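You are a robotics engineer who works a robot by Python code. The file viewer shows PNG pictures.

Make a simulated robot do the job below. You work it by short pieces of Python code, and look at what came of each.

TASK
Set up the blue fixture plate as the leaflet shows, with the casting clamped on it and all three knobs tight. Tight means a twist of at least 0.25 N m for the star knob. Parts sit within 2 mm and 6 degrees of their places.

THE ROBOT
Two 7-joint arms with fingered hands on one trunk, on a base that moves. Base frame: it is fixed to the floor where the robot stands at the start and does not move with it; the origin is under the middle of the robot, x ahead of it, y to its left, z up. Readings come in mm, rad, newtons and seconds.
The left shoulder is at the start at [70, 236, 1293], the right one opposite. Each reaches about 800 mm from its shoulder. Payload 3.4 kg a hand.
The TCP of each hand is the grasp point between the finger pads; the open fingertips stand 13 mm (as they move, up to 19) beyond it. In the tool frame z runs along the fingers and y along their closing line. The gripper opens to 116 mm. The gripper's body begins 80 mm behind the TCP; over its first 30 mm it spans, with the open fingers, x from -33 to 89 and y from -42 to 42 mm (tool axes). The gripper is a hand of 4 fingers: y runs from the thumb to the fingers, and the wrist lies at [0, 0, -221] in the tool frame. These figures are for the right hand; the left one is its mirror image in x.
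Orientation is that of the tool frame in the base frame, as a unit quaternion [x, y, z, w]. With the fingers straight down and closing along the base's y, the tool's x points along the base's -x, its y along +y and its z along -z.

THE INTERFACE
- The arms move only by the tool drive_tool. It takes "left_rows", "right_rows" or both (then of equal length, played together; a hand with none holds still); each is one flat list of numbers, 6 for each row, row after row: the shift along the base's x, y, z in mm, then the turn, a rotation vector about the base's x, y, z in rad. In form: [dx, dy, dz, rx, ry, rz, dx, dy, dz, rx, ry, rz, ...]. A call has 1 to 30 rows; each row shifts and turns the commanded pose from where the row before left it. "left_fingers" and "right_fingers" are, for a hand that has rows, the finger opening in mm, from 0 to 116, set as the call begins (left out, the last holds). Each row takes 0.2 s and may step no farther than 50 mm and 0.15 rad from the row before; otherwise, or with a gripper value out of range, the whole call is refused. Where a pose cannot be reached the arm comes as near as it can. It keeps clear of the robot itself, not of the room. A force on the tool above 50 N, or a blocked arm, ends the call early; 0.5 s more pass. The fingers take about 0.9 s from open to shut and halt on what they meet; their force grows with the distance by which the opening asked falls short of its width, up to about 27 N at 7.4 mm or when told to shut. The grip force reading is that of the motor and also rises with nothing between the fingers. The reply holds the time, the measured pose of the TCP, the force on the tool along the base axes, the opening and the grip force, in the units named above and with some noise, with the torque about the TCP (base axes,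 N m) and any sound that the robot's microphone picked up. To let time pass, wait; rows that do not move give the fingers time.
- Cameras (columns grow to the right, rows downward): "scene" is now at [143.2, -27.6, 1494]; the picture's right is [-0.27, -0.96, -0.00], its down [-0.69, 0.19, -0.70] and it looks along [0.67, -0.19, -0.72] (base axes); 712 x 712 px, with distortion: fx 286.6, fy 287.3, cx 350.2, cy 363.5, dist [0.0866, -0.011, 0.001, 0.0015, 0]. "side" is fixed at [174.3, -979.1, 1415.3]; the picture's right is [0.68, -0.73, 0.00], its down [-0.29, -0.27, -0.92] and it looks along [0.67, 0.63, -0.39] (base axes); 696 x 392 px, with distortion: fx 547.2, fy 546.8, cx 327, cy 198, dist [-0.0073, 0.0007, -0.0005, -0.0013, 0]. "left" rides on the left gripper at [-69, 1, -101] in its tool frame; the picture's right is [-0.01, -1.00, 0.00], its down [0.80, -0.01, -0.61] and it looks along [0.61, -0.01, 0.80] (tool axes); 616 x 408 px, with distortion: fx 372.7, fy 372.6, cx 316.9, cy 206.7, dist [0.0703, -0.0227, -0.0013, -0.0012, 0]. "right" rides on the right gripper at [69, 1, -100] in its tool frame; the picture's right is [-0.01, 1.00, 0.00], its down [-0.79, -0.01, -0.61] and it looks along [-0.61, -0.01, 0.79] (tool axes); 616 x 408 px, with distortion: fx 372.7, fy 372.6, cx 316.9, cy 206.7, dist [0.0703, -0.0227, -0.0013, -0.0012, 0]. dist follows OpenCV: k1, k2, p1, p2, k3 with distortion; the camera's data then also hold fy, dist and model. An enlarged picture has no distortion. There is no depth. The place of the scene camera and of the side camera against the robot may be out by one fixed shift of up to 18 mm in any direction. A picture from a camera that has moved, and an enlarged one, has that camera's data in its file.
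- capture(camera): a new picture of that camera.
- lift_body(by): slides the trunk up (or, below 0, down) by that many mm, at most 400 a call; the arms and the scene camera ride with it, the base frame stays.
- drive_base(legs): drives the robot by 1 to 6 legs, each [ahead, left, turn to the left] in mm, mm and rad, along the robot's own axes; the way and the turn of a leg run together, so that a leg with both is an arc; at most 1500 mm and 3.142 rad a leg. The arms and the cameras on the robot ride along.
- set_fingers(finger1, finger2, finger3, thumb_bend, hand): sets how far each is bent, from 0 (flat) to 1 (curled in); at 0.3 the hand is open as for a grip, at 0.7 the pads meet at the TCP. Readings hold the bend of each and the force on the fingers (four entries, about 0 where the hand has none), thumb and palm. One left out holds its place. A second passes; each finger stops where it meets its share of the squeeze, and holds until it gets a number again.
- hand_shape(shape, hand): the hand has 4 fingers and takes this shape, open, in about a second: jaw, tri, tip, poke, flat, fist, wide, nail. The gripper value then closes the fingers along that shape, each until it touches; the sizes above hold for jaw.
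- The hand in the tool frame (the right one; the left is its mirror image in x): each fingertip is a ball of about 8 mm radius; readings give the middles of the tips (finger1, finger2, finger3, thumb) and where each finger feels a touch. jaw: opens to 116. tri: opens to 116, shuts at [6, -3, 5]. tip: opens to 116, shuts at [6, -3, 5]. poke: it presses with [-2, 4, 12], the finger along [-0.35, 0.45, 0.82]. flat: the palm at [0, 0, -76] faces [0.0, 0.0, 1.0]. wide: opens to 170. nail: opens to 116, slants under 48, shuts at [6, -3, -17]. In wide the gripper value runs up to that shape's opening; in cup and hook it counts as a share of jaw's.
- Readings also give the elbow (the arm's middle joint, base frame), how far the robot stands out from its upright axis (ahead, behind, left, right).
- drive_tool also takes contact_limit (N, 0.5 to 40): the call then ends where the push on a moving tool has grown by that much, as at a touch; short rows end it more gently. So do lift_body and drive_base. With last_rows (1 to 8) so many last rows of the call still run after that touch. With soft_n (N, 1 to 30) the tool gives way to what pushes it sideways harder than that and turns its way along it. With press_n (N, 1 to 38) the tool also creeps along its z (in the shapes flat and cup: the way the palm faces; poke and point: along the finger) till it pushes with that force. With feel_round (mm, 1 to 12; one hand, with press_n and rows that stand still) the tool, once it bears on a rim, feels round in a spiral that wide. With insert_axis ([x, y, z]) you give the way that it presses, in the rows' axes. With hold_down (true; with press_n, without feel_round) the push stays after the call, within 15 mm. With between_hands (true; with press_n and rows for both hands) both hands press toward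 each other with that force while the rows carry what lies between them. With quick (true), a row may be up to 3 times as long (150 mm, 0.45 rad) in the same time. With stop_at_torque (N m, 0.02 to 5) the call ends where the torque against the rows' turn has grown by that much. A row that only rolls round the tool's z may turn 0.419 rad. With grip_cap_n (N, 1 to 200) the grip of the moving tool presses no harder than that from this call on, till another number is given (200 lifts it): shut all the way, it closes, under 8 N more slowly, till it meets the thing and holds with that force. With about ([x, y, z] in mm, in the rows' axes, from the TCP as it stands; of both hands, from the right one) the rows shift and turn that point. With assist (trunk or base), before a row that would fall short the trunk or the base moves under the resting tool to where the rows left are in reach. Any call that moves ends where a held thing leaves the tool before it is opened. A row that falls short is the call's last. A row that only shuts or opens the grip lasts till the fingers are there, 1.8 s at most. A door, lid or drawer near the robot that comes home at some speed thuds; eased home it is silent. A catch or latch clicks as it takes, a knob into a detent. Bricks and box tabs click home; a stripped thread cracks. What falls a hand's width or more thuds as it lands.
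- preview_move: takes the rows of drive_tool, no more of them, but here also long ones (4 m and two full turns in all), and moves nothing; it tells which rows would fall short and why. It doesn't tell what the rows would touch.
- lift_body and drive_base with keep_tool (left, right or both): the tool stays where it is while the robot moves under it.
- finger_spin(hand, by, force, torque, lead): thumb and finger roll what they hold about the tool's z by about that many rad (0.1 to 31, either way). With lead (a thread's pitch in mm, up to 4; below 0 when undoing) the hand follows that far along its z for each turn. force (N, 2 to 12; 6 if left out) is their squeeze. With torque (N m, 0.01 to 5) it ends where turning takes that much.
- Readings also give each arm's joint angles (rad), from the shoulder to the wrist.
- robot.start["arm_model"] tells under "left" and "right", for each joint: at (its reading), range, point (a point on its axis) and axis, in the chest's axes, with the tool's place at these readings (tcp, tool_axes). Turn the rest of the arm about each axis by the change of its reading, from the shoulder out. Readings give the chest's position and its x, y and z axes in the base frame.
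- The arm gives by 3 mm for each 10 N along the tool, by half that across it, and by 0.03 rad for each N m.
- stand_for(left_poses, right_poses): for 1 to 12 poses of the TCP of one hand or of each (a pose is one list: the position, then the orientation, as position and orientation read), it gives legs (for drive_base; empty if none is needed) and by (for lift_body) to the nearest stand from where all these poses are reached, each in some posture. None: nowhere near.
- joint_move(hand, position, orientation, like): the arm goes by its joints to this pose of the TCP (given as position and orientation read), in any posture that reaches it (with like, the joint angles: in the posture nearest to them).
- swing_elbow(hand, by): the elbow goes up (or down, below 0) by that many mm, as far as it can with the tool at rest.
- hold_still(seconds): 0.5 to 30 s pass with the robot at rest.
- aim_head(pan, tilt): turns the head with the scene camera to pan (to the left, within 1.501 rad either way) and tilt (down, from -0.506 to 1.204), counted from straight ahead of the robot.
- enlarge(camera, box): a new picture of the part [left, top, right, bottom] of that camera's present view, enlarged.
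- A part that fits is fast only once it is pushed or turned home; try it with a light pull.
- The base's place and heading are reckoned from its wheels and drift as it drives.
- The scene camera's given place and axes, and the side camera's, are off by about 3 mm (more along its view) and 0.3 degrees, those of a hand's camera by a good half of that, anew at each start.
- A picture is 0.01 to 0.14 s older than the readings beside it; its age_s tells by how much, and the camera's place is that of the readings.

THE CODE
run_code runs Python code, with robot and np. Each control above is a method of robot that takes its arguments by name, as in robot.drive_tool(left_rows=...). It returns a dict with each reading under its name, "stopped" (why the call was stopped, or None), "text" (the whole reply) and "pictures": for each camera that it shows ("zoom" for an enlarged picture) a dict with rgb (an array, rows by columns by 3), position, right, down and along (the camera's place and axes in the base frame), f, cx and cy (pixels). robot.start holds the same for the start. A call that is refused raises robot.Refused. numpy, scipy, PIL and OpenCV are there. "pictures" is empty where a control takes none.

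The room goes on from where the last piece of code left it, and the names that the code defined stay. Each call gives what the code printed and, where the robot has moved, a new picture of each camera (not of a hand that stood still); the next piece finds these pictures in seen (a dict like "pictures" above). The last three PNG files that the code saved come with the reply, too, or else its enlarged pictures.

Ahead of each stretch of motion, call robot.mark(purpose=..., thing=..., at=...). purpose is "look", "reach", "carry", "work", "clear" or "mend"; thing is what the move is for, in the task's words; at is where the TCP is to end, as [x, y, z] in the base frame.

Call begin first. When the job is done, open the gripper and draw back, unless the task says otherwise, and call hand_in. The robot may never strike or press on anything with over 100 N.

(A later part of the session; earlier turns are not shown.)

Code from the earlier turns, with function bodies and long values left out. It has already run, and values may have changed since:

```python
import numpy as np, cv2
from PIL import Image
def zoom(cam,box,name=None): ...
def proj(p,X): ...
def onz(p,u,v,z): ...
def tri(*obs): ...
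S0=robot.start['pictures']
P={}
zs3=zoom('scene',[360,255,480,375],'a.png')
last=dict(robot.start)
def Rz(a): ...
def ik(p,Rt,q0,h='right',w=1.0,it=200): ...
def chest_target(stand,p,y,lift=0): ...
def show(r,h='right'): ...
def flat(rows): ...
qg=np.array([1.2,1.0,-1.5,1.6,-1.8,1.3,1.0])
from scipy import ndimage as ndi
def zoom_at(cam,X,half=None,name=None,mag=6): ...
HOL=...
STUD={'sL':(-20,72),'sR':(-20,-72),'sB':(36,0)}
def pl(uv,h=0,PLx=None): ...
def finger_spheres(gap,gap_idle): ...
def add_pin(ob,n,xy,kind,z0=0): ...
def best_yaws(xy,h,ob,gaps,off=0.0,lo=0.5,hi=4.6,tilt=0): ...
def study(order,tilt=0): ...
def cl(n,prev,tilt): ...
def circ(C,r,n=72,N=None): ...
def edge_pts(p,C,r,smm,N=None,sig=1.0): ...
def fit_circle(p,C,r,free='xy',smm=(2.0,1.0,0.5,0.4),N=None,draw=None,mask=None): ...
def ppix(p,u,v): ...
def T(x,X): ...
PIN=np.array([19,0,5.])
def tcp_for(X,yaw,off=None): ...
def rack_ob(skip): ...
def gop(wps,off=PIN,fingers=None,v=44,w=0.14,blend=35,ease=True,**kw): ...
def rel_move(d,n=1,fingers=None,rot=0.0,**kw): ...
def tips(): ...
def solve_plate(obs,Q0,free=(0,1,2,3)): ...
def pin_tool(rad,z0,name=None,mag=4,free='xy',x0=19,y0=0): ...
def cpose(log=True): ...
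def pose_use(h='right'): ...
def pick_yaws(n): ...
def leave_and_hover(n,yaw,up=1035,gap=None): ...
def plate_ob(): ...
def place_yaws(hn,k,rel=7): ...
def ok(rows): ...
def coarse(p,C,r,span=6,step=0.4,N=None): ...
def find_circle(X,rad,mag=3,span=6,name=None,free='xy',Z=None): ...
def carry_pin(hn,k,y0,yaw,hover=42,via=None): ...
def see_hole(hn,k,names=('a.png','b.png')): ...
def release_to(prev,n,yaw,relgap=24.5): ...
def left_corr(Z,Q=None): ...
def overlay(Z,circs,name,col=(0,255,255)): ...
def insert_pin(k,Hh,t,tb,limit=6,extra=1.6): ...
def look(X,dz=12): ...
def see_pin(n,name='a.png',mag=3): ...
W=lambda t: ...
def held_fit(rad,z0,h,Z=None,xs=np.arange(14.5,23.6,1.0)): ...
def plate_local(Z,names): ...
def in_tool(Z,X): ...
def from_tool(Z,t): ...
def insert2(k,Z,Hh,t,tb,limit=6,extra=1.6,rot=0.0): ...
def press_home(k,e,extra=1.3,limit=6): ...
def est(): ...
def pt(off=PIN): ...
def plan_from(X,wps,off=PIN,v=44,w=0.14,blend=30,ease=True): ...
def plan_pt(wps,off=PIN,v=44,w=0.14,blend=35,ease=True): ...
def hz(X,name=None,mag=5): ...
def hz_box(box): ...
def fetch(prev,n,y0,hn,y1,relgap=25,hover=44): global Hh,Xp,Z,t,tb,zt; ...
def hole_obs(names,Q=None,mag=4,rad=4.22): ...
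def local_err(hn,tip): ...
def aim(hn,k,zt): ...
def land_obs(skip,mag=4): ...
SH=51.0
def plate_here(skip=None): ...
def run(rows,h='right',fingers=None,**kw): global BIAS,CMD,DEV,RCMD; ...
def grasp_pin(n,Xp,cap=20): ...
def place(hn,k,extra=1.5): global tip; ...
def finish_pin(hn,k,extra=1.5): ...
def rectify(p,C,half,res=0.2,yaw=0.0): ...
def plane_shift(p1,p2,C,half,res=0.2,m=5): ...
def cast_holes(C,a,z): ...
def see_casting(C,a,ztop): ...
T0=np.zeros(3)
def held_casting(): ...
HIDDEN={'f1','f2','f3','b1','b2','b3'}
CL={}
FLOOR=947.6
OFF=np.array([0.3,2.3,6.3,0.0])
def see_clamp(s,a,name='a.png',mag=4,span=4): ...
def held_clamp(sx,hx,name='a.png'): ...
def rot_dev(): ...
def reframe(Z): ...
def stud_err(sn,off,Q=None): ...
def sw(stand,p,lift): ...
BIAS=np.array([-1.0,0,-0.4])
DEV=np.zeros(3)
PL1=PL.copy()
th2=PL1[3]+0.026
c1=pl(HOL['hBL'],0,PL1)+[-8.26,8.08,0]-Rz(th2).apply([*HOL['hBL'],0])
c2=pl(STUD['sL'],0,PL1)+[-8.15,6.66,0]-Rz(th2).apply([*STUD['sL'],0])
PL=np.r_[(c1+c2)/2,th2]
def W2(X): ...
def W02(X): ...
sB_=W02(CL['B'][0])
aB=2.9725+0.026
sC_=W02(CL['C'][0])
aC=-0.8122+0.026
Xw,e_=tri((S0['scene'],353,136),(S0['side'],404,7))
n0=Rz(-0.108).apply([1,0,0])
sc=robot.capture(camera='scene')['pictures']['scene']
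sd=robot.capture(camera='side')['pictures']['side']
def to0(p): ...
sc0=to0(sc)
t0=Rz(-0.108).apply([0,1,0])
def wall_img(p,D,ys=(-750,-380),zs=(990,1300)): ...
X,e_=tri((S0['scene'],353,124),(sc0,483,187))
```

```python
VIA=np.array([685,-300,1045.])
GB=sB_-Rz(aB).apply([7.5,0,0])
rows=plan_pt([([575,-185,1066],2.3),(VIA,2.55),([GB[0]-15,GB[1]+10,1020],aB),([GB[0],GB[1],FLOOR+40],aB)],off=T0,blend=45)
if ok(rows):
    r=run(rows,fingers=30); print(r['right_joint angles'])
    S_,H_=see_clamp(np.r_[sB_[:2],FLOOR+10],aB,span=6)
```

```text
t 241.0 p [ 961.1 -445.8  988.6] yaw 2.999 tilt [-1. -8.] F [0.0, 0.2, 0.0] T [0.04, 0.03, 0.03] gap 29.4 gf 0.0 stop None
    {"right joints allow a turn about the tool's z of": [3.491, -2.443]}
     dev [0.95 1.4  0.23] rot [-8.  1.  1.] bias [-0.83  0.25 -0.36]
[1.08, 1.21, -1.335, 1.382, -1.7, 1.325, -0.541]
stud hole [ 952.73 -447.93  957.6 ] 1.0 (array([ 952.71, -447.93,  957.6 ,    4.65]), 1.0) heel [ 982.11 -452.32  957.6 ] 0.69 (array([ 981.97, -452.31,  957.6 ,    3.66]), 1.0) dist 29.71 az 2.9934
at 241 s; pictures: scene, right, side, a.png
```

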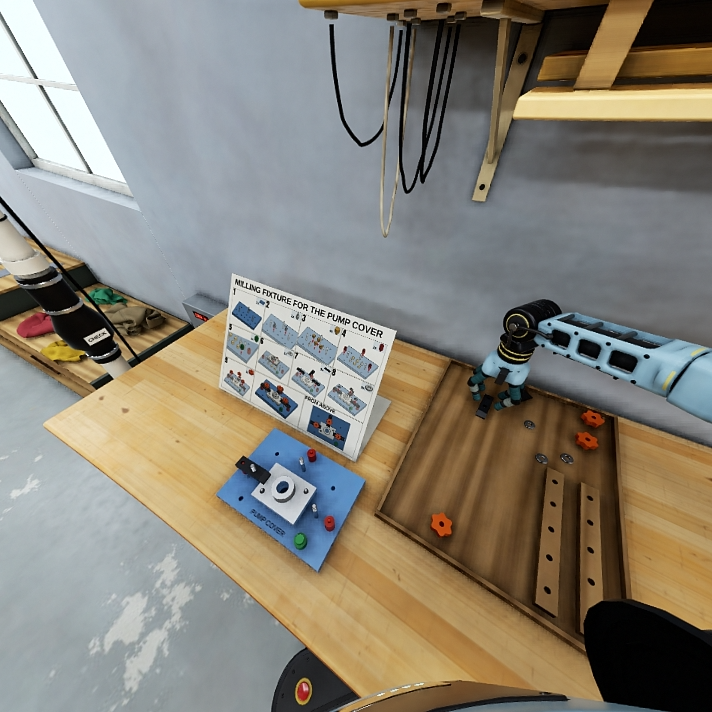

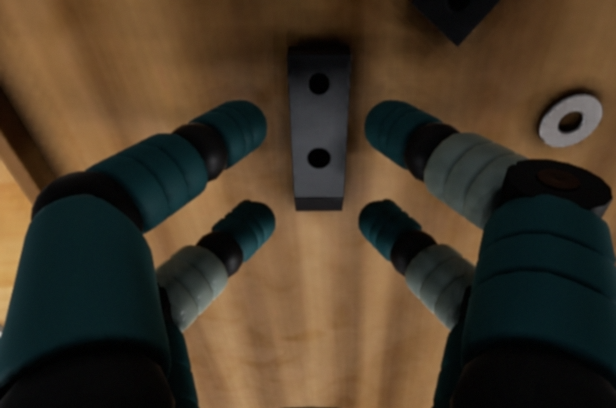

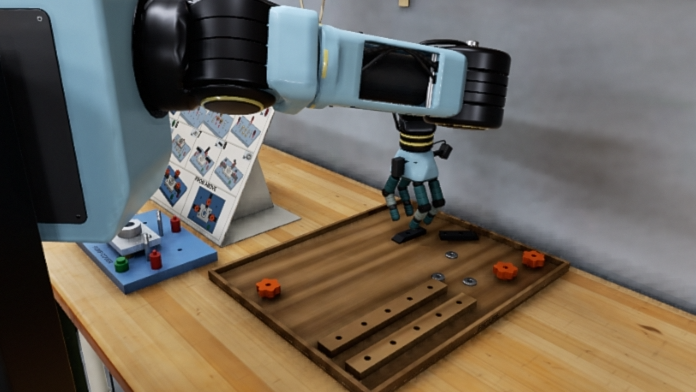

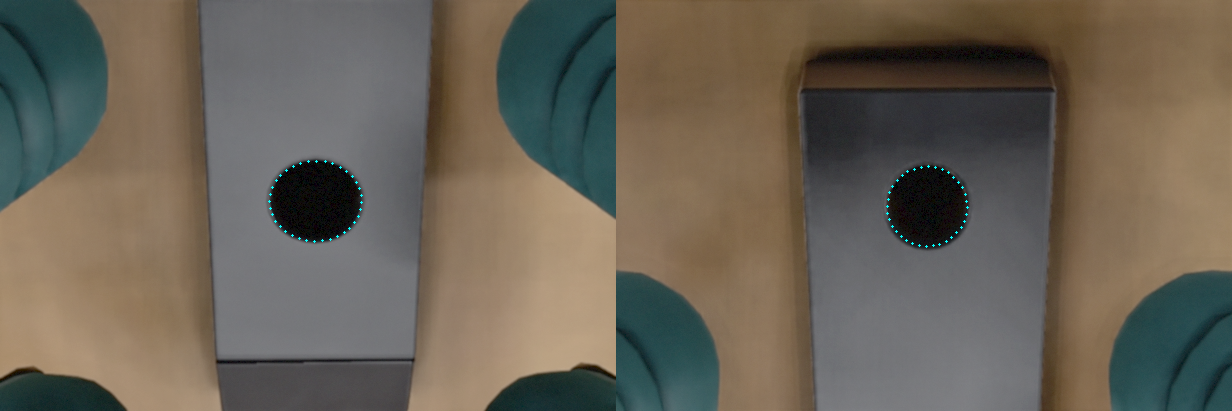

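```python
def grip_clamp(S_,a,s_off,rot=0.0):
    global BIAS
    G=S_-Rz(a).apply([s_off,0,0])+0.6*DEV*[1,1,0]
    d=np.r_[G[:2],FLOOR+12.2]-pt(T0)-[0,0,0.5*DEV[2]]*np.array([0,0,0])
    w=np.array([0.2,0.3,0.25,0.15,0.1]); wl=np.array([0.5,0.5,0,0,0])
    b0=BIAS.copy()
    r=run([np.r_[d[:2]*wl[i],d[2]*w[i],0,0,rot*wl[i]] for i in range(5)]); tips()
    fz=last['right_wrist_force'][2]; extra=-1.5 if fz<1.5 else (-0.6 if fz<4 else 0.0)
    r=run([[0,0,extra,0,0,0],[0,0,0,0,0,0],[0,0,0,0,0,0],[0,0,0,0,0,0]],fingers=8,grip_cap_n=22); tips(); BIAS=b0
    return min(np.array(last['right_finger forces'])[[0,1,2,4]])>4
if grip_clamp(S_,2.9934,7.5,rot=-0.005):
    St=pl(STUD['sB'],SH); SHT=np.array([-7.5,0.2,12.5]); yB=PL[3]+np.pi
    robot.mark(purpose='carry',thing='second clamp onto the back stud',at=[float(St[0]+7.5),float(St[1]),998])
    X0=pt(SHT)
    rows=np.vstack([[[0,0,4,0,0,0],[0,0,10,0,0,0]],plan_from(X0+[0,0,14],[(X0+[-10,5,55],None),(VIA+[-10,-10,-8],yB),([St[0]-8,St[1]-40,1042],yB),([St[0],St[1],1038],yB),(St+[0,0,7],yB)],off=SHT,v=42,blend=25)])
    if ok(rows):
        run(rows); tips()
        SHT,HHT=held_clamp(-7.5,22.5)
        HIDDEN|={'hL'}; Q=plate_here(); e=stud_err('sB',SHT,Q); print('heel err',pl(HOL['hB'],32,Q)-pt(HHT))
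        look(St,0)
```

```text
t 242.3 p [ 960.7 -447.6  960.8] yaw 2.999 tilt [-3. -8.] F [-0.5, -0.9, 0.0] T [0.02, -0.05, 0.0] gap 29.4 gf 0.1 stop None
    {'right_touch': [None, None, None, [17.7, -24.9, 14.8]], "right joints allow a turn about the tool's z of": [3.491, -2.443]}
     dev [ 0.12 -0.01  0.59] rot [-8.  3.  6.] bias [-0.81  0.25 -0.26]
tips [[19.4, 23.5, 4.3], [-18.8, 22.2, 2.9], [-18.9, -23.0, 4.6], [19.2, -23.0, 5.7]] ff [0.0, 0.1, 0.0, 0.0, 0.6, 0.0] bend [0.6, 0.6, 0.6, 0.6]
t 243.7 p [ 959.7 -446.3  959.5] yaw 2.999 tilt [-3. -8.] F [-1.4, -0.8, 0.8] T [-0.01, -0.03, -0.03] gap 21.2 gf 22.2 stop None
    {'left_mean force': [-0.21, 0.09, -0.31], 'right_mean force': [0.34, 0.39, 0.66], 'right_touch': [[19.1, 11.4, 3.8], [-19.4, 10.9, 3.1], [-18.9, -11.4, 4.2], [18.8, -11.1, 3.8]], "right joints allow a turn about the tool's z of": [3.491, -2.443]}
     dev [-0.37  0.81  0.01] rot [-8.  3.  6.] bias [-0.88  0.39 -0.25]
tips [[18.8, 16.3, 4.0], [-19.1, 16.6, 3.4], [-19.0, -16.9, 2.8], [18.6, -16.4, 2.6]] ff [19.7, 18.2, 18.5, 0.1, 19.5, 0.0] bend [0.65, 0.65, 0.65, 0.63]
t 248.3 p [ 623.4 -134.4 1032.3] yaw 3.058 tilt [-0. -6.] F [-0.6, 0.0, -2.4] T [0.01, 0.01, -0.02] gap 21.0 gf 21.9 stop None
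    {'right_touch': [[19.2, 11.3, 3.1], [-19.5, 11.1, 2.9], [-19.4, -10.5, 3.0], [18.4, -11.3, 2.8]], "right joints allow a turn about the tool's z of": [2.618, -3.491]}
     dev [-0.97 -1.45  0.93] rot [-6.  0. -4.] bias [-1.   -0.01 -0.19]
tips [[18.8, 16.3, 4.0], [-19.1, 16.6, 3.4], [-19.0, -16.9, 2.8], [18.6, -16.4, 2.6]] ff [18.7, 18.1, 18.1, 0.0, 18.4, 0.1] bend [0.65, 0.65, 0.65, 0.63]
stud hole [ 616.8  -132.4  1028.56] 0.68 (array([ 616.88, -132.57, 1028.56,    4.84]), 0.94) heel [ 646.45 -135.01 1028.56] 0.71 (array([ 646.68, -135.11, 1028.56,    3.76]), 0.9) dist 29.77 az 3.0536
in tool [-7.98 -0.17  2.5 ] [21.78  0.06  2.5 ]
['hBL', 'hBR'] plate shift [ 0.33  1.55 -0.15] res 0.11
stud err [ 0.94  1.23 -7.31] rot dev [-4.  0. -2.]
heel err [  1.2    1.61 -26.31]
at 248 s; pictures: scene, right, side, a.png, b.png, c.png
```

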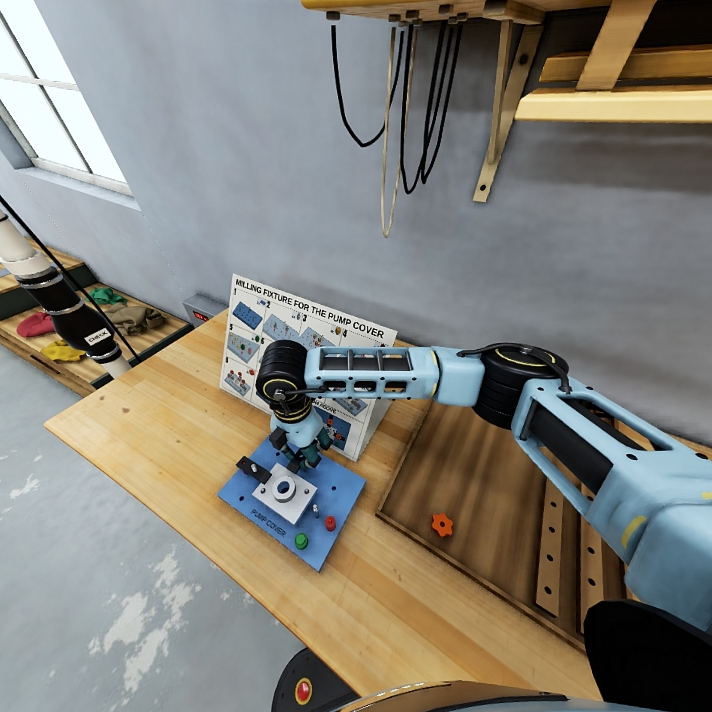

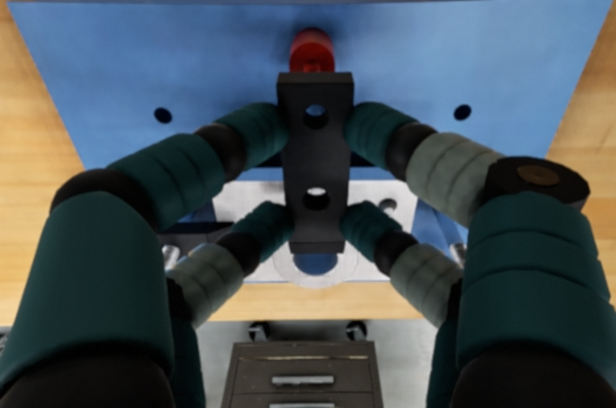

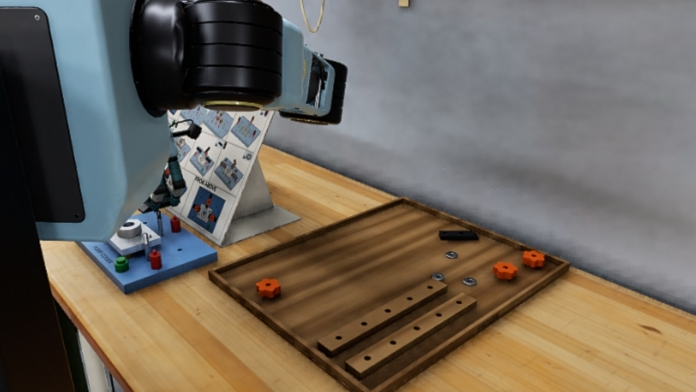

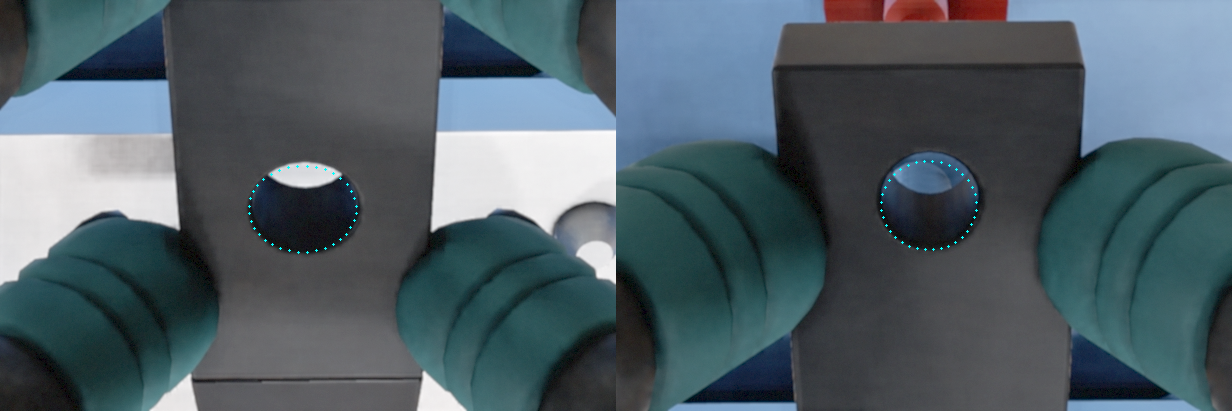

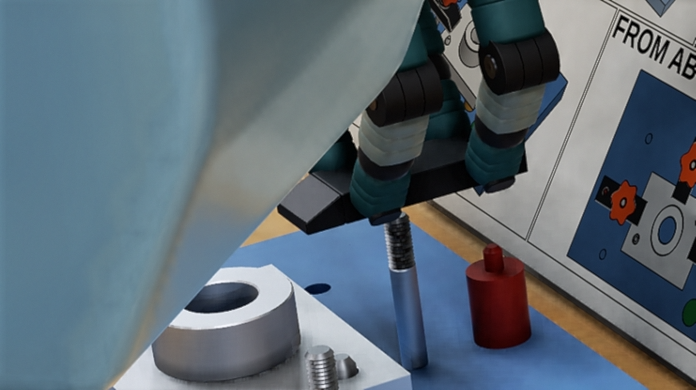

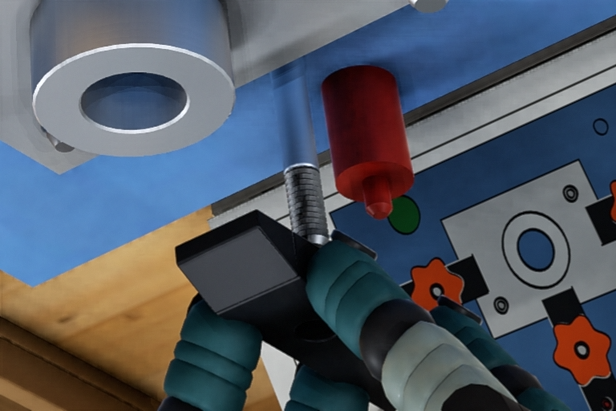

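```python
def thread_clamp(sn,e,rot=0.0,what='clamp'):
    global BIAS
    robot.mark(purpose='work',thing='thread the %s over stud and heel post'%what,at=[float(v) for v in est()[0]+[e[0],e[1],e[2]-27]])
    lat=e[:2]+0.45*DEV[:2]; dz=e[2]-27-1.2
    rows=[[lat[0],lat[1],-1.5,0,0,rot],[0,0,-2,0,0,0]]+[[0,0,(dz+3.5)/9,0,0,0]]*9
    b0=BIAS.copy(); r=run(rows,contact_limit=5); tips(); BIAS=b0
    Q=plate_here()
    if Q is not None: print('bottom over plate',pt(SHT)-pl(STUD[sn],0,Q))
    look(pl(STUD[sn],30),0)
thread_clamp('sB',e,rot=0.008,what='second clamp')
```

```text
t 250.8 p [ 625.6 -131.6  996.2] yaw 3.068 tilt [ -4. -10.] F [-2.1, -1.3, 1.9] T [-0.02, 0.01, 0.04] gap 20.9 gf 22.3 stop None
    {'right_touch': [[18.5, 11.2, 2.9], [-18.6, 11.3, 3.3], [-18.6, -11.3, 2.9], [19.0, -10.4, 2.3]], "right joints allow a turn about the tool's z of": [2.967, -3.491]}
     dev [1.04 0.38 0.51] rot [-10.   4.  -2.] bias [-0.82  0.06 -0.1 ]
tips [[18.8, 16.3, 4.0], [-19.1, 16.6, 3.4], [-19.0, -16.9, 2.8], [18.6, -16.4, 2.6]] ff [19.4, 19.0, 18.4, 0.1, 18.6, 0.1] bend [0.65, 0.65, 0.65, 0.63]
['sB'] plate shift [-0.32 -0.38  0.  ] res 0.0
bottom over plate [ 0.19  1.04 22.65]
at 251 s; pictures: scene, right, side, b.png, c.png
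```

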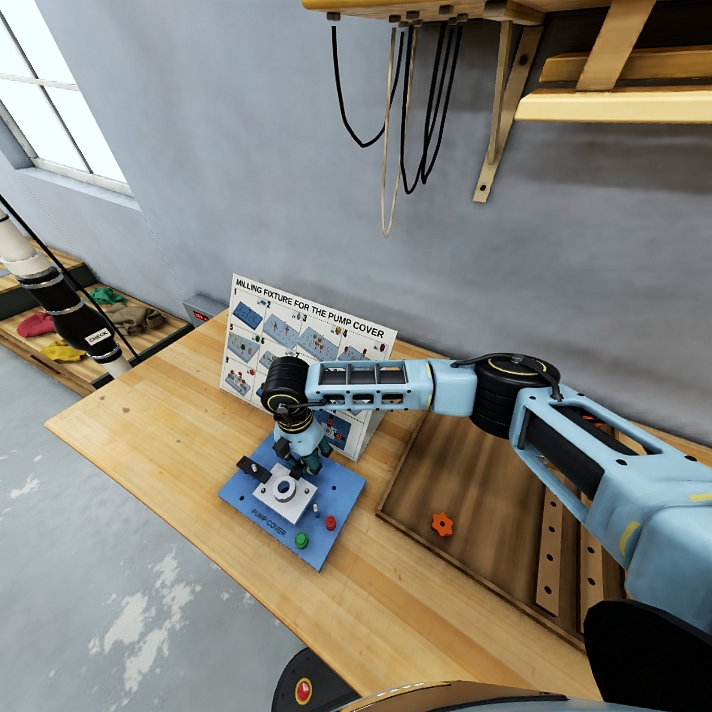

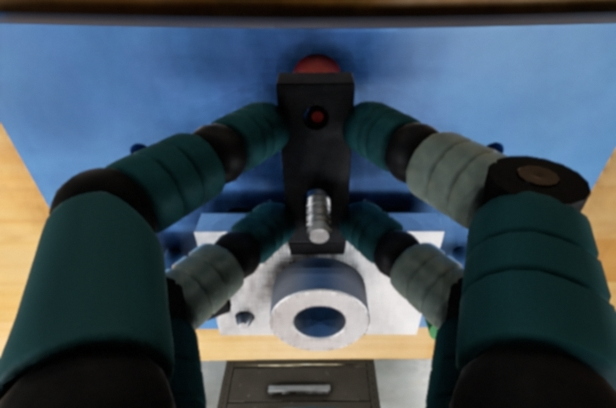

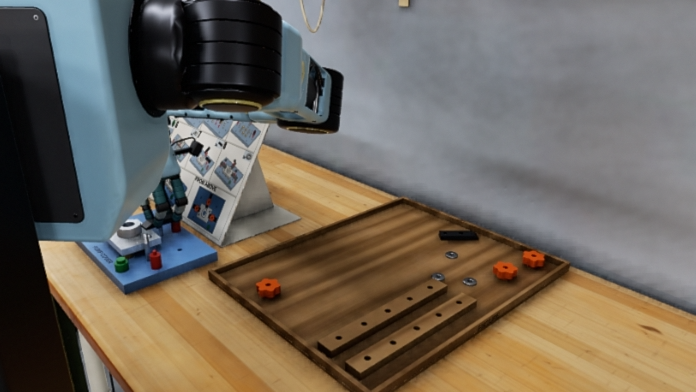

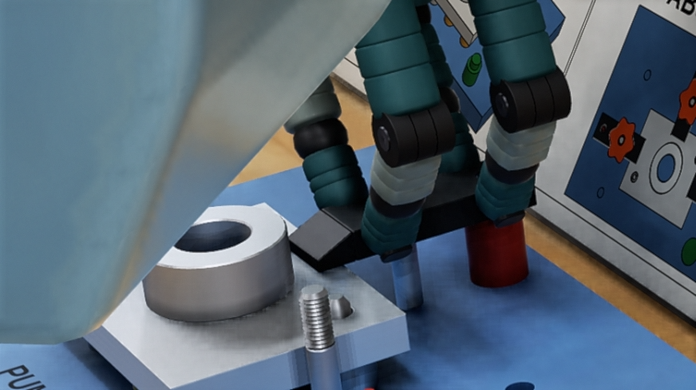

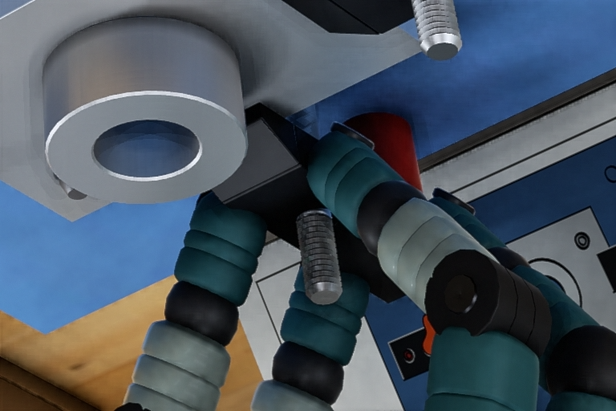

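```python
UP=[[0,0,0,0,0,0],[0,0,8,0,0,0],[0,0,18,0,0,0],[0,0,22,0,0,0]]
robot.mark(purpose='clear',thing='second clamp',at=[625,-132,1045])
run(UP,fingers=31)
yC=aC+np.pi; GC=sC_-Rz(aC).apply([14,0,0]); nW=Rz(PL[3]).apply([1,0,0])
robot.mark(purpose='reach',thing='third clamp',at=[float(GC[0]),float(GC[1]),960])
X0=pt(T0)
rows=plan_pt([([X0[0],X0[1]-30,1054],None),(VIA+[-5,-10,0],2.8),(np.r_[GC[:2],1010]-70*nW,yC),(np.r_[GC[:2],FLOOR+46]-25*nW,yC)],off=T0,blend=40)
if ok(rows):
    r=run(rows); print(r['right_joint angles'])
    S_,H_=see_clamp(np.r_[sC_[:2],FLOOR+10],aC,span=6)
    zoom_at('side',pt([40,0,-70]),name='b.png',mag=3.5)
```

```text
t 253.4 p [ 626.9 -132.4 1042.6] yaw 3.066 tilt [ -2. -10.] F [0.3, -0.4, 0.2] T [0.02, 0.01, 0.02] gap 29.8 gf 0.0 stop None
    {"right joints allow a turn about the tool's z of": [2.618, -3.491]}
     dev [ 2.   -0.16 -1.41] rot [-10.   2.  -4.] bias [-0.65 -0.04 -0.44]
t 257.8 p [ 986.6 -505.4  993.9] yaw 2.358 tilt [-5. -7.] F [0.7, -0.6, 0.1] T [0.02, 0.01, 0.01] gap 29.8 gf 0.1 stop None
    {"right joints allow a turn about the tool's z of": [2.967, -2.793]}
     dev [-0.43  1.16 -0.81] rot [-7.  5.  2.] bias [-0.73  0.17 -0.59]
[1.094, 1.285, -1.36, 1.274, -1.627, 1.302, -0.086]
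stud hole [1022.35 -519.63  957.6 ] 0.93 (array([1022.36, -519.62,  957.6 ,    4.67]), 0.93) heel [1001.62 -498.37  957.6 ] 0.67 (array([1001.4 , -498.26,  957.6 ,    3.73]), 0.9) dist 29.69 az -0.7980
at 258 s; pictures: scene, right, side, a.png, b.png
```

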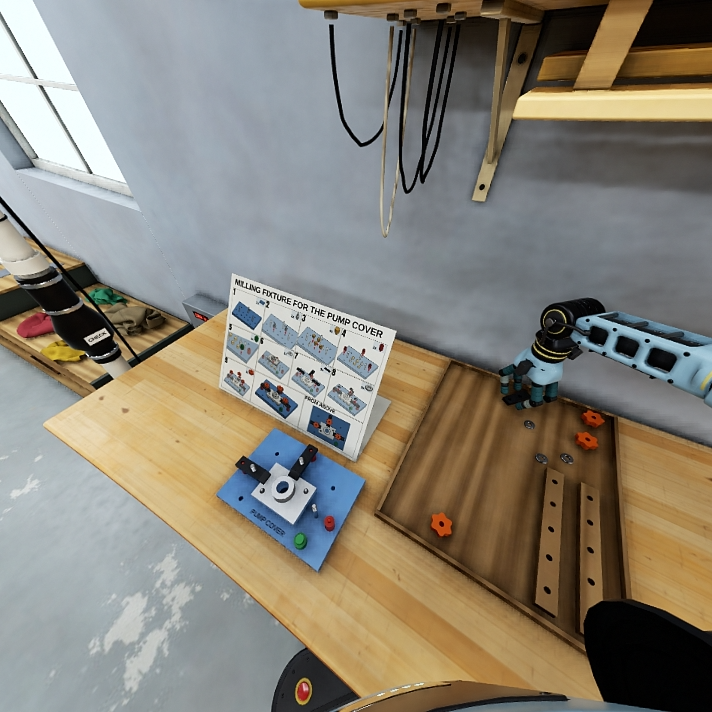

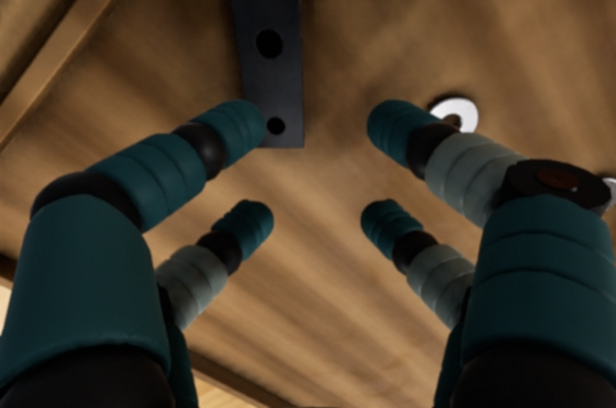

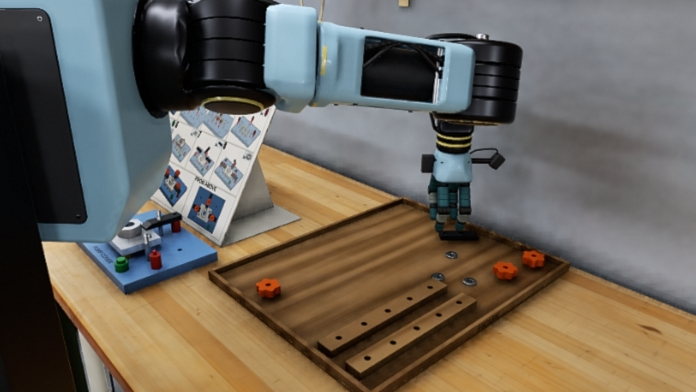

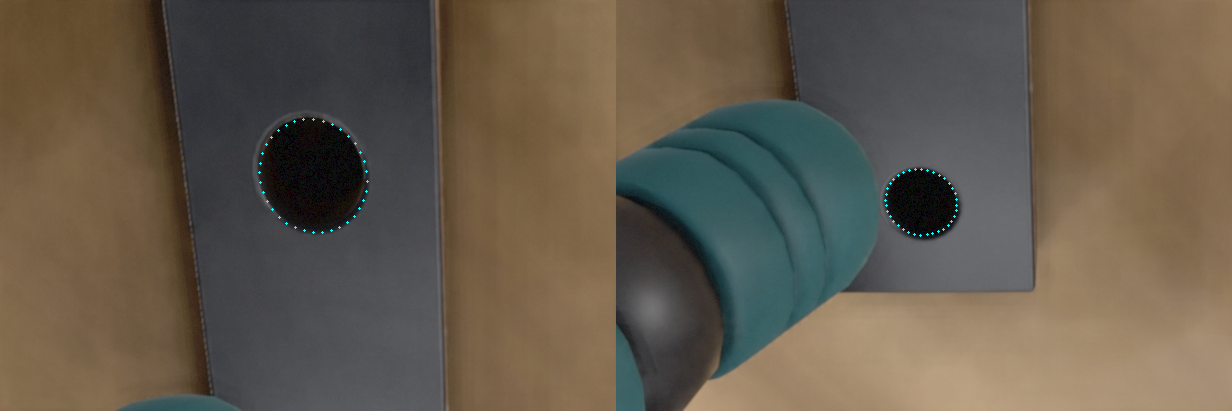

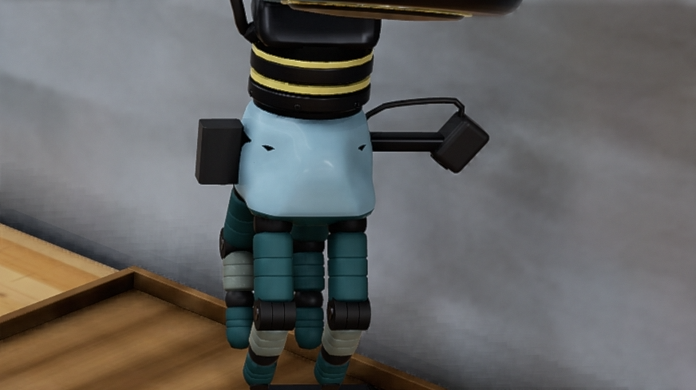

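```python
aC=-0.794; G=S_-Rz(aC).apply([14,0,0])
r=gop([(np.r_[G[:2],FLOOR+32],aC+np.pi)],off=T0,v=10,ease=False,contact_limit=4)
if not r['stopped']:
    S_,H_=see_clamp(S_,aC,span=3)
    if grip_clamp(S_,aC,14):
        St=pl(STUD['sR'],SH); SHT=np.array([14,0.2,12.5]); yR=PL[3]+1.5*np.pi
        robot.mark(purpose='carry',thing='third clamp onto the right stud',at=[float(St[0]),float(St[1]-14),998])
        X0=pt(SHT)
        rows=np.vstack([[[0,0,4,0,0,0],[-1,0,10,0,0,0]],plan_from(X0+[-1,0,14],[(X0+[-60,10,50],None),([830,-400,1015],3.3),(VIA+[0,0,-12],4.1),([St[0],St[1],1038],yR),(St+[0,0,7],yR)],off=SHT,v=42,blend=25)])
        if ok(rows):
            run(rows); tips()
            SHT,HHT=held_clamp(14,-16)
            HIDDEN|={'hB'}; Q=plate_here(); e=stud_err('sR',SHT,Q); print('heel err',pl(HOL['hR'],32,Q)-pt(HHT))
            look(St,0)
```

```text
t 259.4 p [1010.9 -508.8  978.5] yaw 2.349 tilt [-10.  -4.] F [-0.2, -0.1, 0.1] T [0.02, 0.03, -0.05] gap 29.8 gf 0.1 stop None
    {"right joints allow a turn about the tool's z of": [3.142, -2.793]}
     dev [-0.9   0.37 -0.82] rot [-4. 10.  1.] bias [-0.89  0.23 -0.73]
stud hole [1023.35 -519.46  957.6 ] 0.83 (array([1023.41, -519.48,  957.6 ,    4.75]), 0.88) heel [1002.66 -498.22  957.6 ] 0.71 (array([1002.49, -498.12,  957.6 ,    3.7 ]), 0.96) dist 29.64 az -0.7985
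t 260.9 p [1013.6 -508.3  960.1] yaw 2.349 tilt [-9. -5.] F [0.6, 0.5, -0.3] T [-0.01, -0.01, 0.0] gap 29.8 gf 0.1 stop None
    {'right_touch': [None, None, None, [19.2, -24.5, 14.3]], "right joints allow a turn about the tool's z of": [3.142, -2.793]}
     dev [0.22 0.83 0.19] rot [-5.  9.  1.] bias [-0.85  0.38 -0.7 ]
tips [[18.6, 23.1, 5.2], [-19.0, 23.2, 4.9], [-18.7, -22.8, 4.7], [18.2, -22.9, 4.7]] ff [0.1, 0.1, 0.0, 0.1, 0.3, 0.1] bend [0.59, 0.59, 0.59, 0.6]
t 261.7 p [1012.4 -508.   957.9] yaw 2.347 tilt [-9. -7.] F [-0.7, 0.1, 0.0] T [-0.02, 0.01, 0.0] gap 23.1 gf 21.7 stop None
    {'left_mean force': [0.07, -0.03, -0.22], 'right_mean force': [-0.05, -0.12, 0.63], 'right_touch': [[18.8, 11.4, 3.9], [-18.5, 11.0, 3.1], [-19.4, -11.1, 2.5], [20.0, -10.9, 2.8]], "right joints allow a turn about the tool's z of": [3.142, -2.793]}
     dev [-0.27  0.24 -0.39] rot [-7.  9. -1.] bias [-0.9   0.42 -0.77]
tips [[19.3, 15.9, 2.9], [-18.9, 15.3, 2.8], [-18.8, -15.5, 2.4], [18.2, -15.7, 2.8]] ff [19.9, 18.4, 18.5, 0.0, 19.1, 0.1] bend [0.65, 0.65, 0.65, 0.63]
t 267.4 p [ 556.7 -211.8 1031.9] yaw -1.651 tilt [7. 1.] F [0.1, -0.2, -1.7] T [-0.01, 0.03, -0.01] gap 23.1 gf 22.1 stop None
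    {'right_touch': [[18.8, 10.6, 3.0], [-19.2, 10.4, 2.5], [-18.9, -10.6, 2.7], [19.4, -10.7, 3.0]], "right joints allow a turn about the tool's z of": [3.84, -2.269]}
     dev [2.1  2.24 0.68] rot [ 1. -7. -0.] bias [-0.51  0.63 -0.61]
tips [[19.3, 15.9, 2.9], [-18.9, 15.3, 2.8], [-18.8, -15.5, 2.4], [18.2, -15.7, 2.8]] ff [19.1, 18.1, 18.5, 0.0, 18.9, 0.0] bend [0.65, 0.65, 0.65, 0.63]
stud hole [ 555.68 -198.98 1028.52] 0.78 (array([ 555.52, -199.01, 1028.52,    4.74]), 0.94) heel [ 552.92 -229.04 1028.52] 0.69 (array([ 553.14, -229.14, 1028.52,    3.74]), 0.92) dist 30.19 az 1.4793
in tool [14.41  0.15  2.5 ] [-15.78  -0.19   2.5 ]
['hFR', 'hBR'] plate shift [-1.77 -1.55  1.03] res 0.15
stud err [-1.96 -2.35 -6.09] rot dev [ 0. -4. -0.]
heel err [ -1.77  -2.19 -25.09]
at 267 s; pictures: scene, right, side, a.png, b.png, c.png
```

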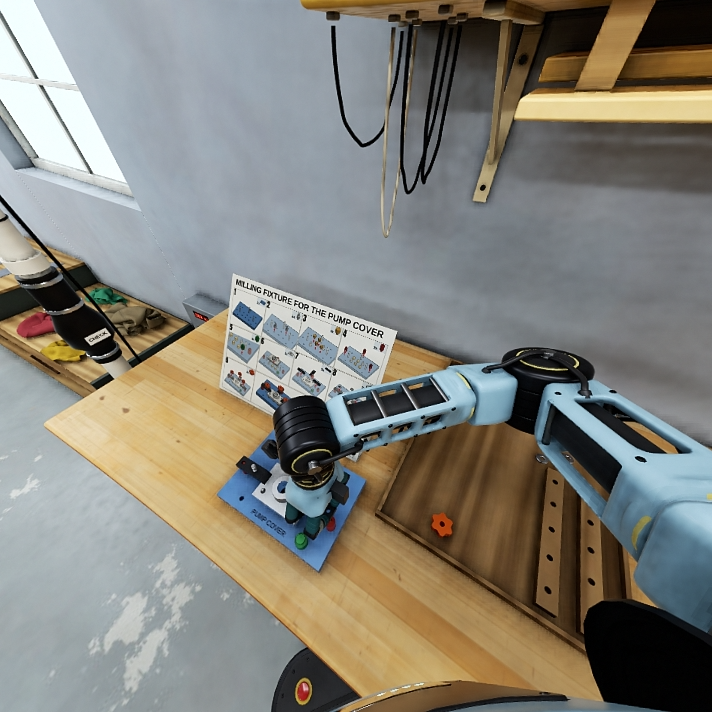

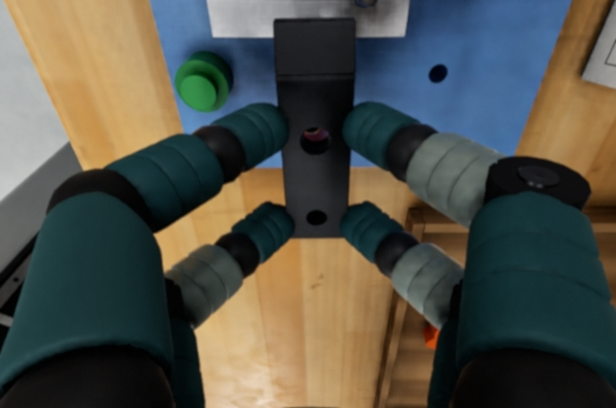

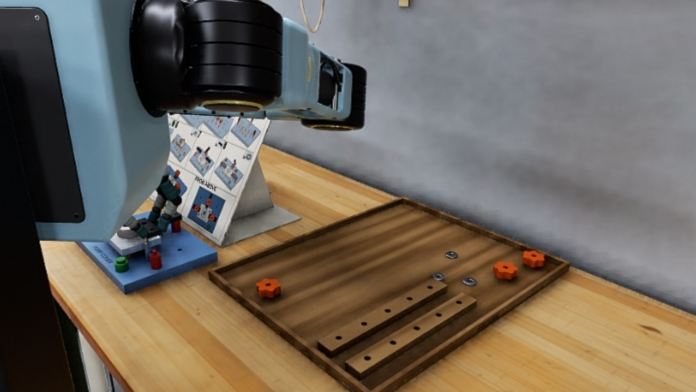

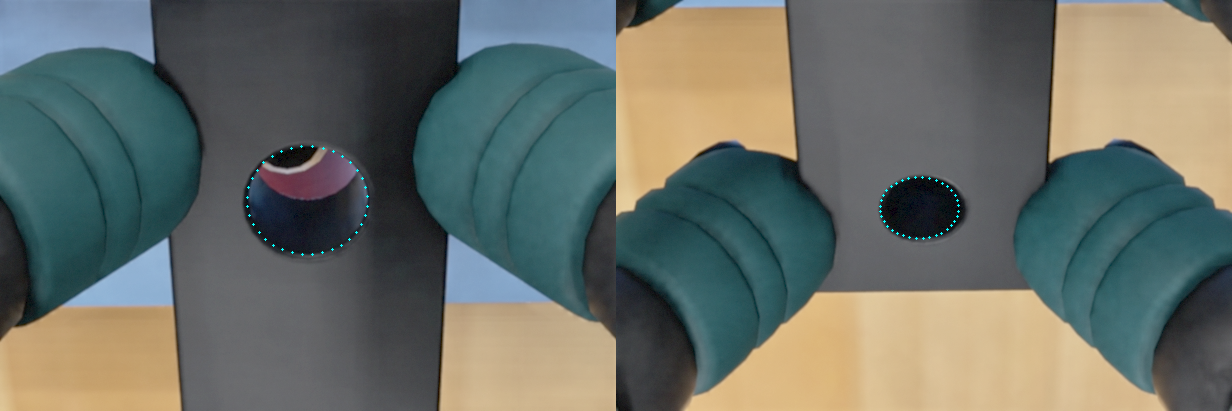

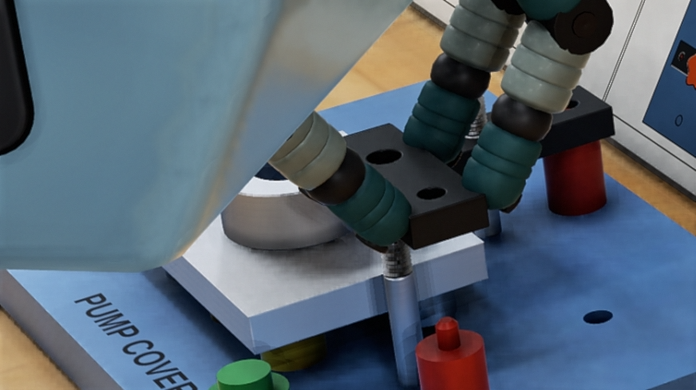

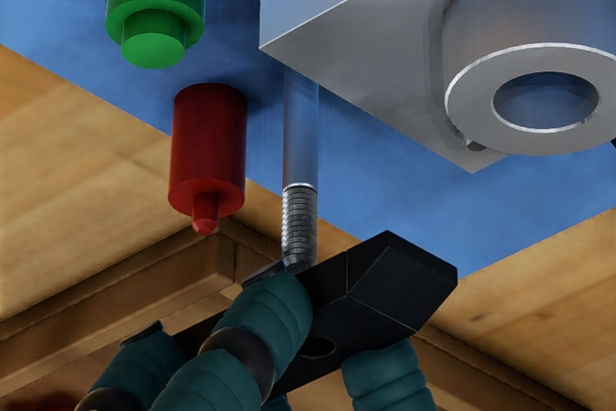

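```python
lat=e[:2]+0.6*DEV[:2]
r=rel_move([lat[0],lat[1],e[2]+2],2,contact_limit=4)
e=stud_err('sR',SHT)
if e is not None and np.linalg.norm(e[:2])<1.8: DEV=DEV*0.5; thread_clamp('sR',e,rot=0.006,what='third clamp')
```

```text
t 268.4 p [ 555.7 -212.4 1025.7] yaw -1.651 tilt [ 7. -2.] F [0.6, 0.2, -2.0] T [0.0, -0.01, 0.02] gap 23.1 gf 22.2 stop None
    {'right_touch': [[19.3, 10.7, 3.4], [-19.1, 10.9, 2.9], [-18.6, -11.0, 2.7], [19.2, -10.9, 3.1]], "right joints allow a turn about the tool's z of": [3.84, -2.269]}
     dev [ 1.76  1.15 -1.22] rot [-2. -7. -0.] bias [-0.2   0.83 -0.83]
['hFR', 'hBR'] plate shift [-1.85 -0.49  1.83] res 0.27
stud err [-1.64 -0.52 -0.99] rot dev [-1. -4. -0.]
t 271.3 p [ 553.3 -214.3  997.9] yaw -1.641 tilt [ 7. -2.] F [-0.1, 1.0, -0.6] T [0.04, 0.0, 0.01] gap 23.1 gf 22.0 stop None
    {'right_touch': [[19.4, 10.7, 2.9], [-19.2, 11.1, 3.2], [-19.3, -10.8, 3.4], [18.8, -10.9, 3.2]], "right joints allow a turn about the tool's z of": [4.014, -2.269]}
     dev [0.7  0.49 0.04] rot [-2. -7.  4.] bias [-0.08  0.92 -0.82]
tips [[19.3, 15.9, 2.9], [-18.9, 15.3, 2.8], [-18.8, -15.5, 2.4], [18.2, -15.7, 2.8]] ff [19.6, 18.4, 18.5, 0.0, 19.3, 0.0] bend [0.65, 0.65, 0.65, 0.63]
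['hBR', 'sR'] plate shift [-0.59  0.34  0.67] res 0.1
bottom over plate [-0.78 -0.59 23.96]
at 271 s; pictures: scene, right, side, b.png, c.png
```

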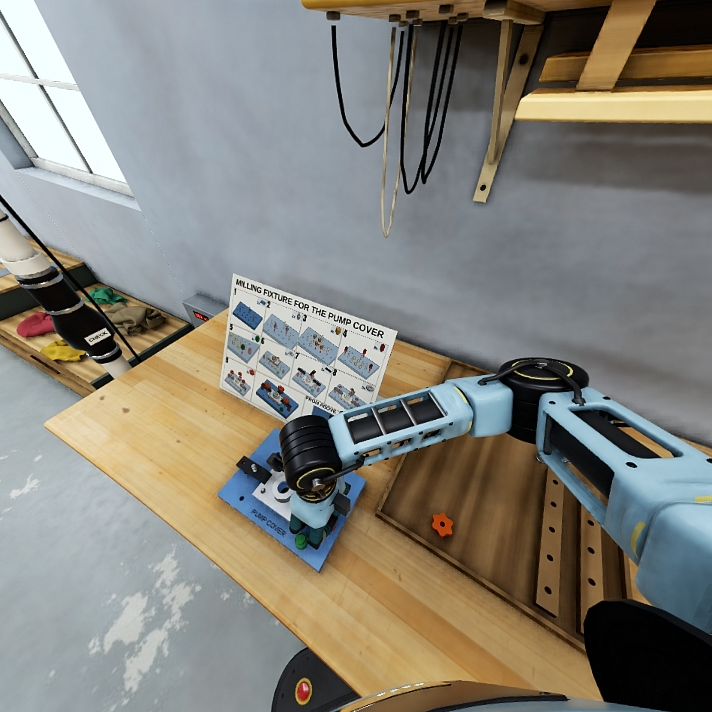

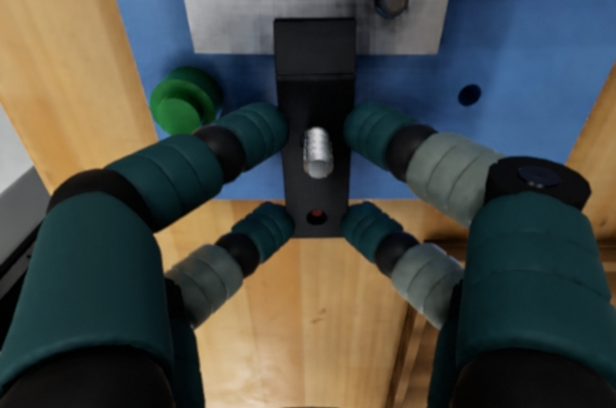

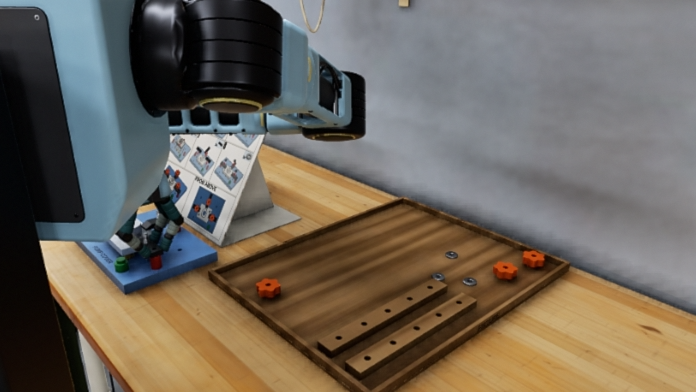

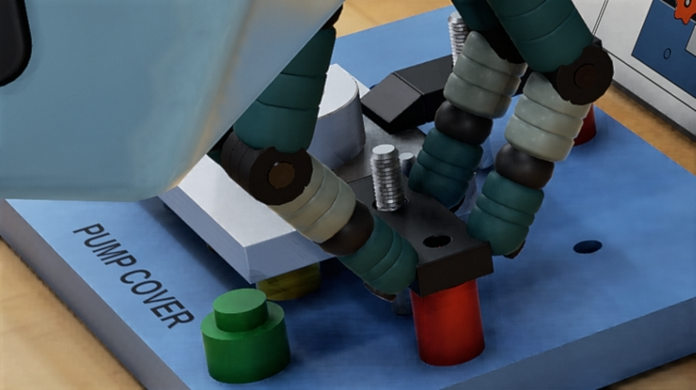

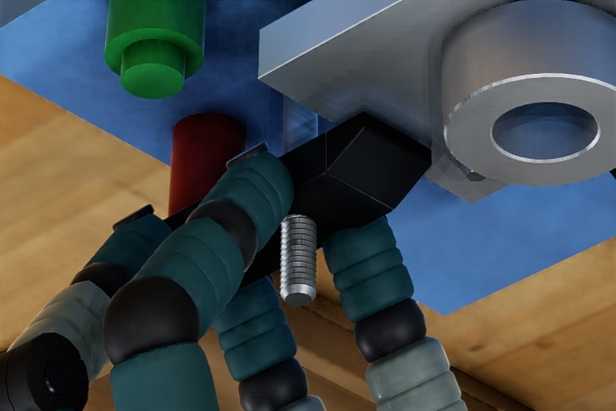

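```python
robot.mark(purpose='clear',thing='third clamp',at=[553,-214,1050])
run([[0,0,0,0,0,0],[0,0,8,0,0,0],[0,0,20,0,0,0],[0,0,18,0,0,0],[0,0,8,0,0,0]],fingers=31)
WS={n:np.r_[W02(P[n])[:2],FLOOR+4] for n in ('w1','w2','w3')}; print(WS)
yW=3.6
robot.mark(purpose='reach',thing='first washer',at=[float(v) for v in tcp_for(WS['w1'],yW)])
r=show(robot.hand_shape(shape='nail',hand='right'))
rows=plan_pt([(VIA+[-10,-5,0],4.2),([830,-440,1020],3.7),(np.r_[WS['w1'][:2],FLOOR+55],yW),(np.r_[WS['w1'][:2],FLOOR+32],yW)],off=PIN,blend=35)
if ok(rows):
    r=run(rows,fingers=32); tips(); print(r['text'][-1100:])
    C,q,Z,im=find_circle(WS['w1'],4.5,mag=3,span=5); print(C,q,fit_circle(Z,C,4.5,'xyr'),fit_circle(Z,C,10.5,'xyr',draw=im)); Image.fromarray(im).save('a.png')
    zoom_at('side',pt([0,0,-5]),name='b.png',mag=6); zoom_at('scene',pt([0,0,-5]),name='c.png',mag=6)
```

```text
t 273.4 p [ 553.8 -214.3 1052.3] yaw -1.641 tilt [ 7. -2.] F [-0.5, -0.3, -0.3] T [-0.01, 0.03, 0.01] gap 31.5 gf 0.1 stop None
    {"right joints allow a turn about the tool's z of": [3.84, -2.269]}
     dev [1.   0.08 0.42] rot [-2. -7.  4.] bias [-0.03  0.84 -0.75]
{'w1': array([ 948.67, -544.82,  951.6 ]), 'w2': array([ 870.61, -570.09,  951.6 ]), 'w3': array([ 893.29, -615.03,  951.6 ])}
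t 274.3 p [ 553.8 -214.2 1052.2] yaw -1.641 tilt [ 7. -2.] F [0.2, -0.1, -0.3] T [-0.01, 0.01, 0.03] gap 115.1 gf 0.0 stop None
t 278.3 p [ 931.3 -552.3  985.2] yaw -2.686 tilt [ 4. -9.] F [-0.8, 0.0, 0.6] T [0.0, -0.03, -0.01] gap 31.7 gf 0.1 stop None
    {"right joints allow a turn about the tool's z of": [4.189, -1.745]}
     dev [ 0.29  0.31 -0.13] rot [-9. -4. -2.] bias [ 0.02  0.9  -0.78]
tips [[19.2, 23.8, -17.1], [-18.3, 24.0, -17.9], [-18.7, -24.0, -17.8], [18.5, -24.4, -16.8]] ff [0.0, 0.0, 0.0, 0.0, 0.1, 0.0] bend [0.63, 0.63, 0.63, 0.48]
 0.0, 0.0]
left_fingertips: [[-19.4, 65.9, 5.2], [18.9, 66.1, 5.0], [18.6, -66.0, 5.0], [-18.8, -66.6, 5.0]]
left_joint angles: [1.808, 1.742, -1.649, 2.206, -1.511, 1.717, 0.471]
left_elbow: [1.1, 9.6, 1333.4]
right_position: [931.3, -552.3, 985.2]
right_orientation: [0.974, 0.226, 0.001, 0.005]
right_wrist_force: [-0.8, 0.0, 0.6]
right_wrist_torque: [0.0, -0.03, -0.01]
right_finger_gap: 31.7
right_finger_force: 0.1
right_shape: nail
right_bend: [0.63, 0.63, 0.63, 0.48]
right_finger forces: [0.0, 0.0, 0.0, 0.0, 0.1, 0.0]
right_fingertips: [[19.2, 23.8, -17.1], [-18.3, 24.0, -17.9], [-18.7, -24.0, -17.8], [18.5, -24.4, -16.8]]
right_joint angles: [0.967, 1.543, -1.37, 1.595, -1.609, 1.173, -1.248]
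right_elbow: [709.4, -728.1, 1323.8]
right joints allow a turn about the tool's z of: [4.189, -1.745]
trunk travel left (down, up): [-849.0, 91.0]
robot x, y, heading: [299.5, -413.1, 0.717]
stands out: [479.0, 263.0, 572.0, 603.0]
chest position: [299.3, -409.9, 1341.5]
chest axes: [[0.7532, 0.6578, -0.0015], [-0.6578, 0.7532, 0.0002], [0.0013, 0.0008, 1.0]]
head pan, tilt: [-0.272, 0.794]
[ 949.36 -544.99  951.6 ] 0.68 (array([ 949.52, -545.28,  951.6 ,    4.23]), 1.0) (array([ 949.67, -545.27,  951.6 ,   10.83]), 0.97)
at 278 s; pictures: scene, right, side, a.png, b.png, c.png
```

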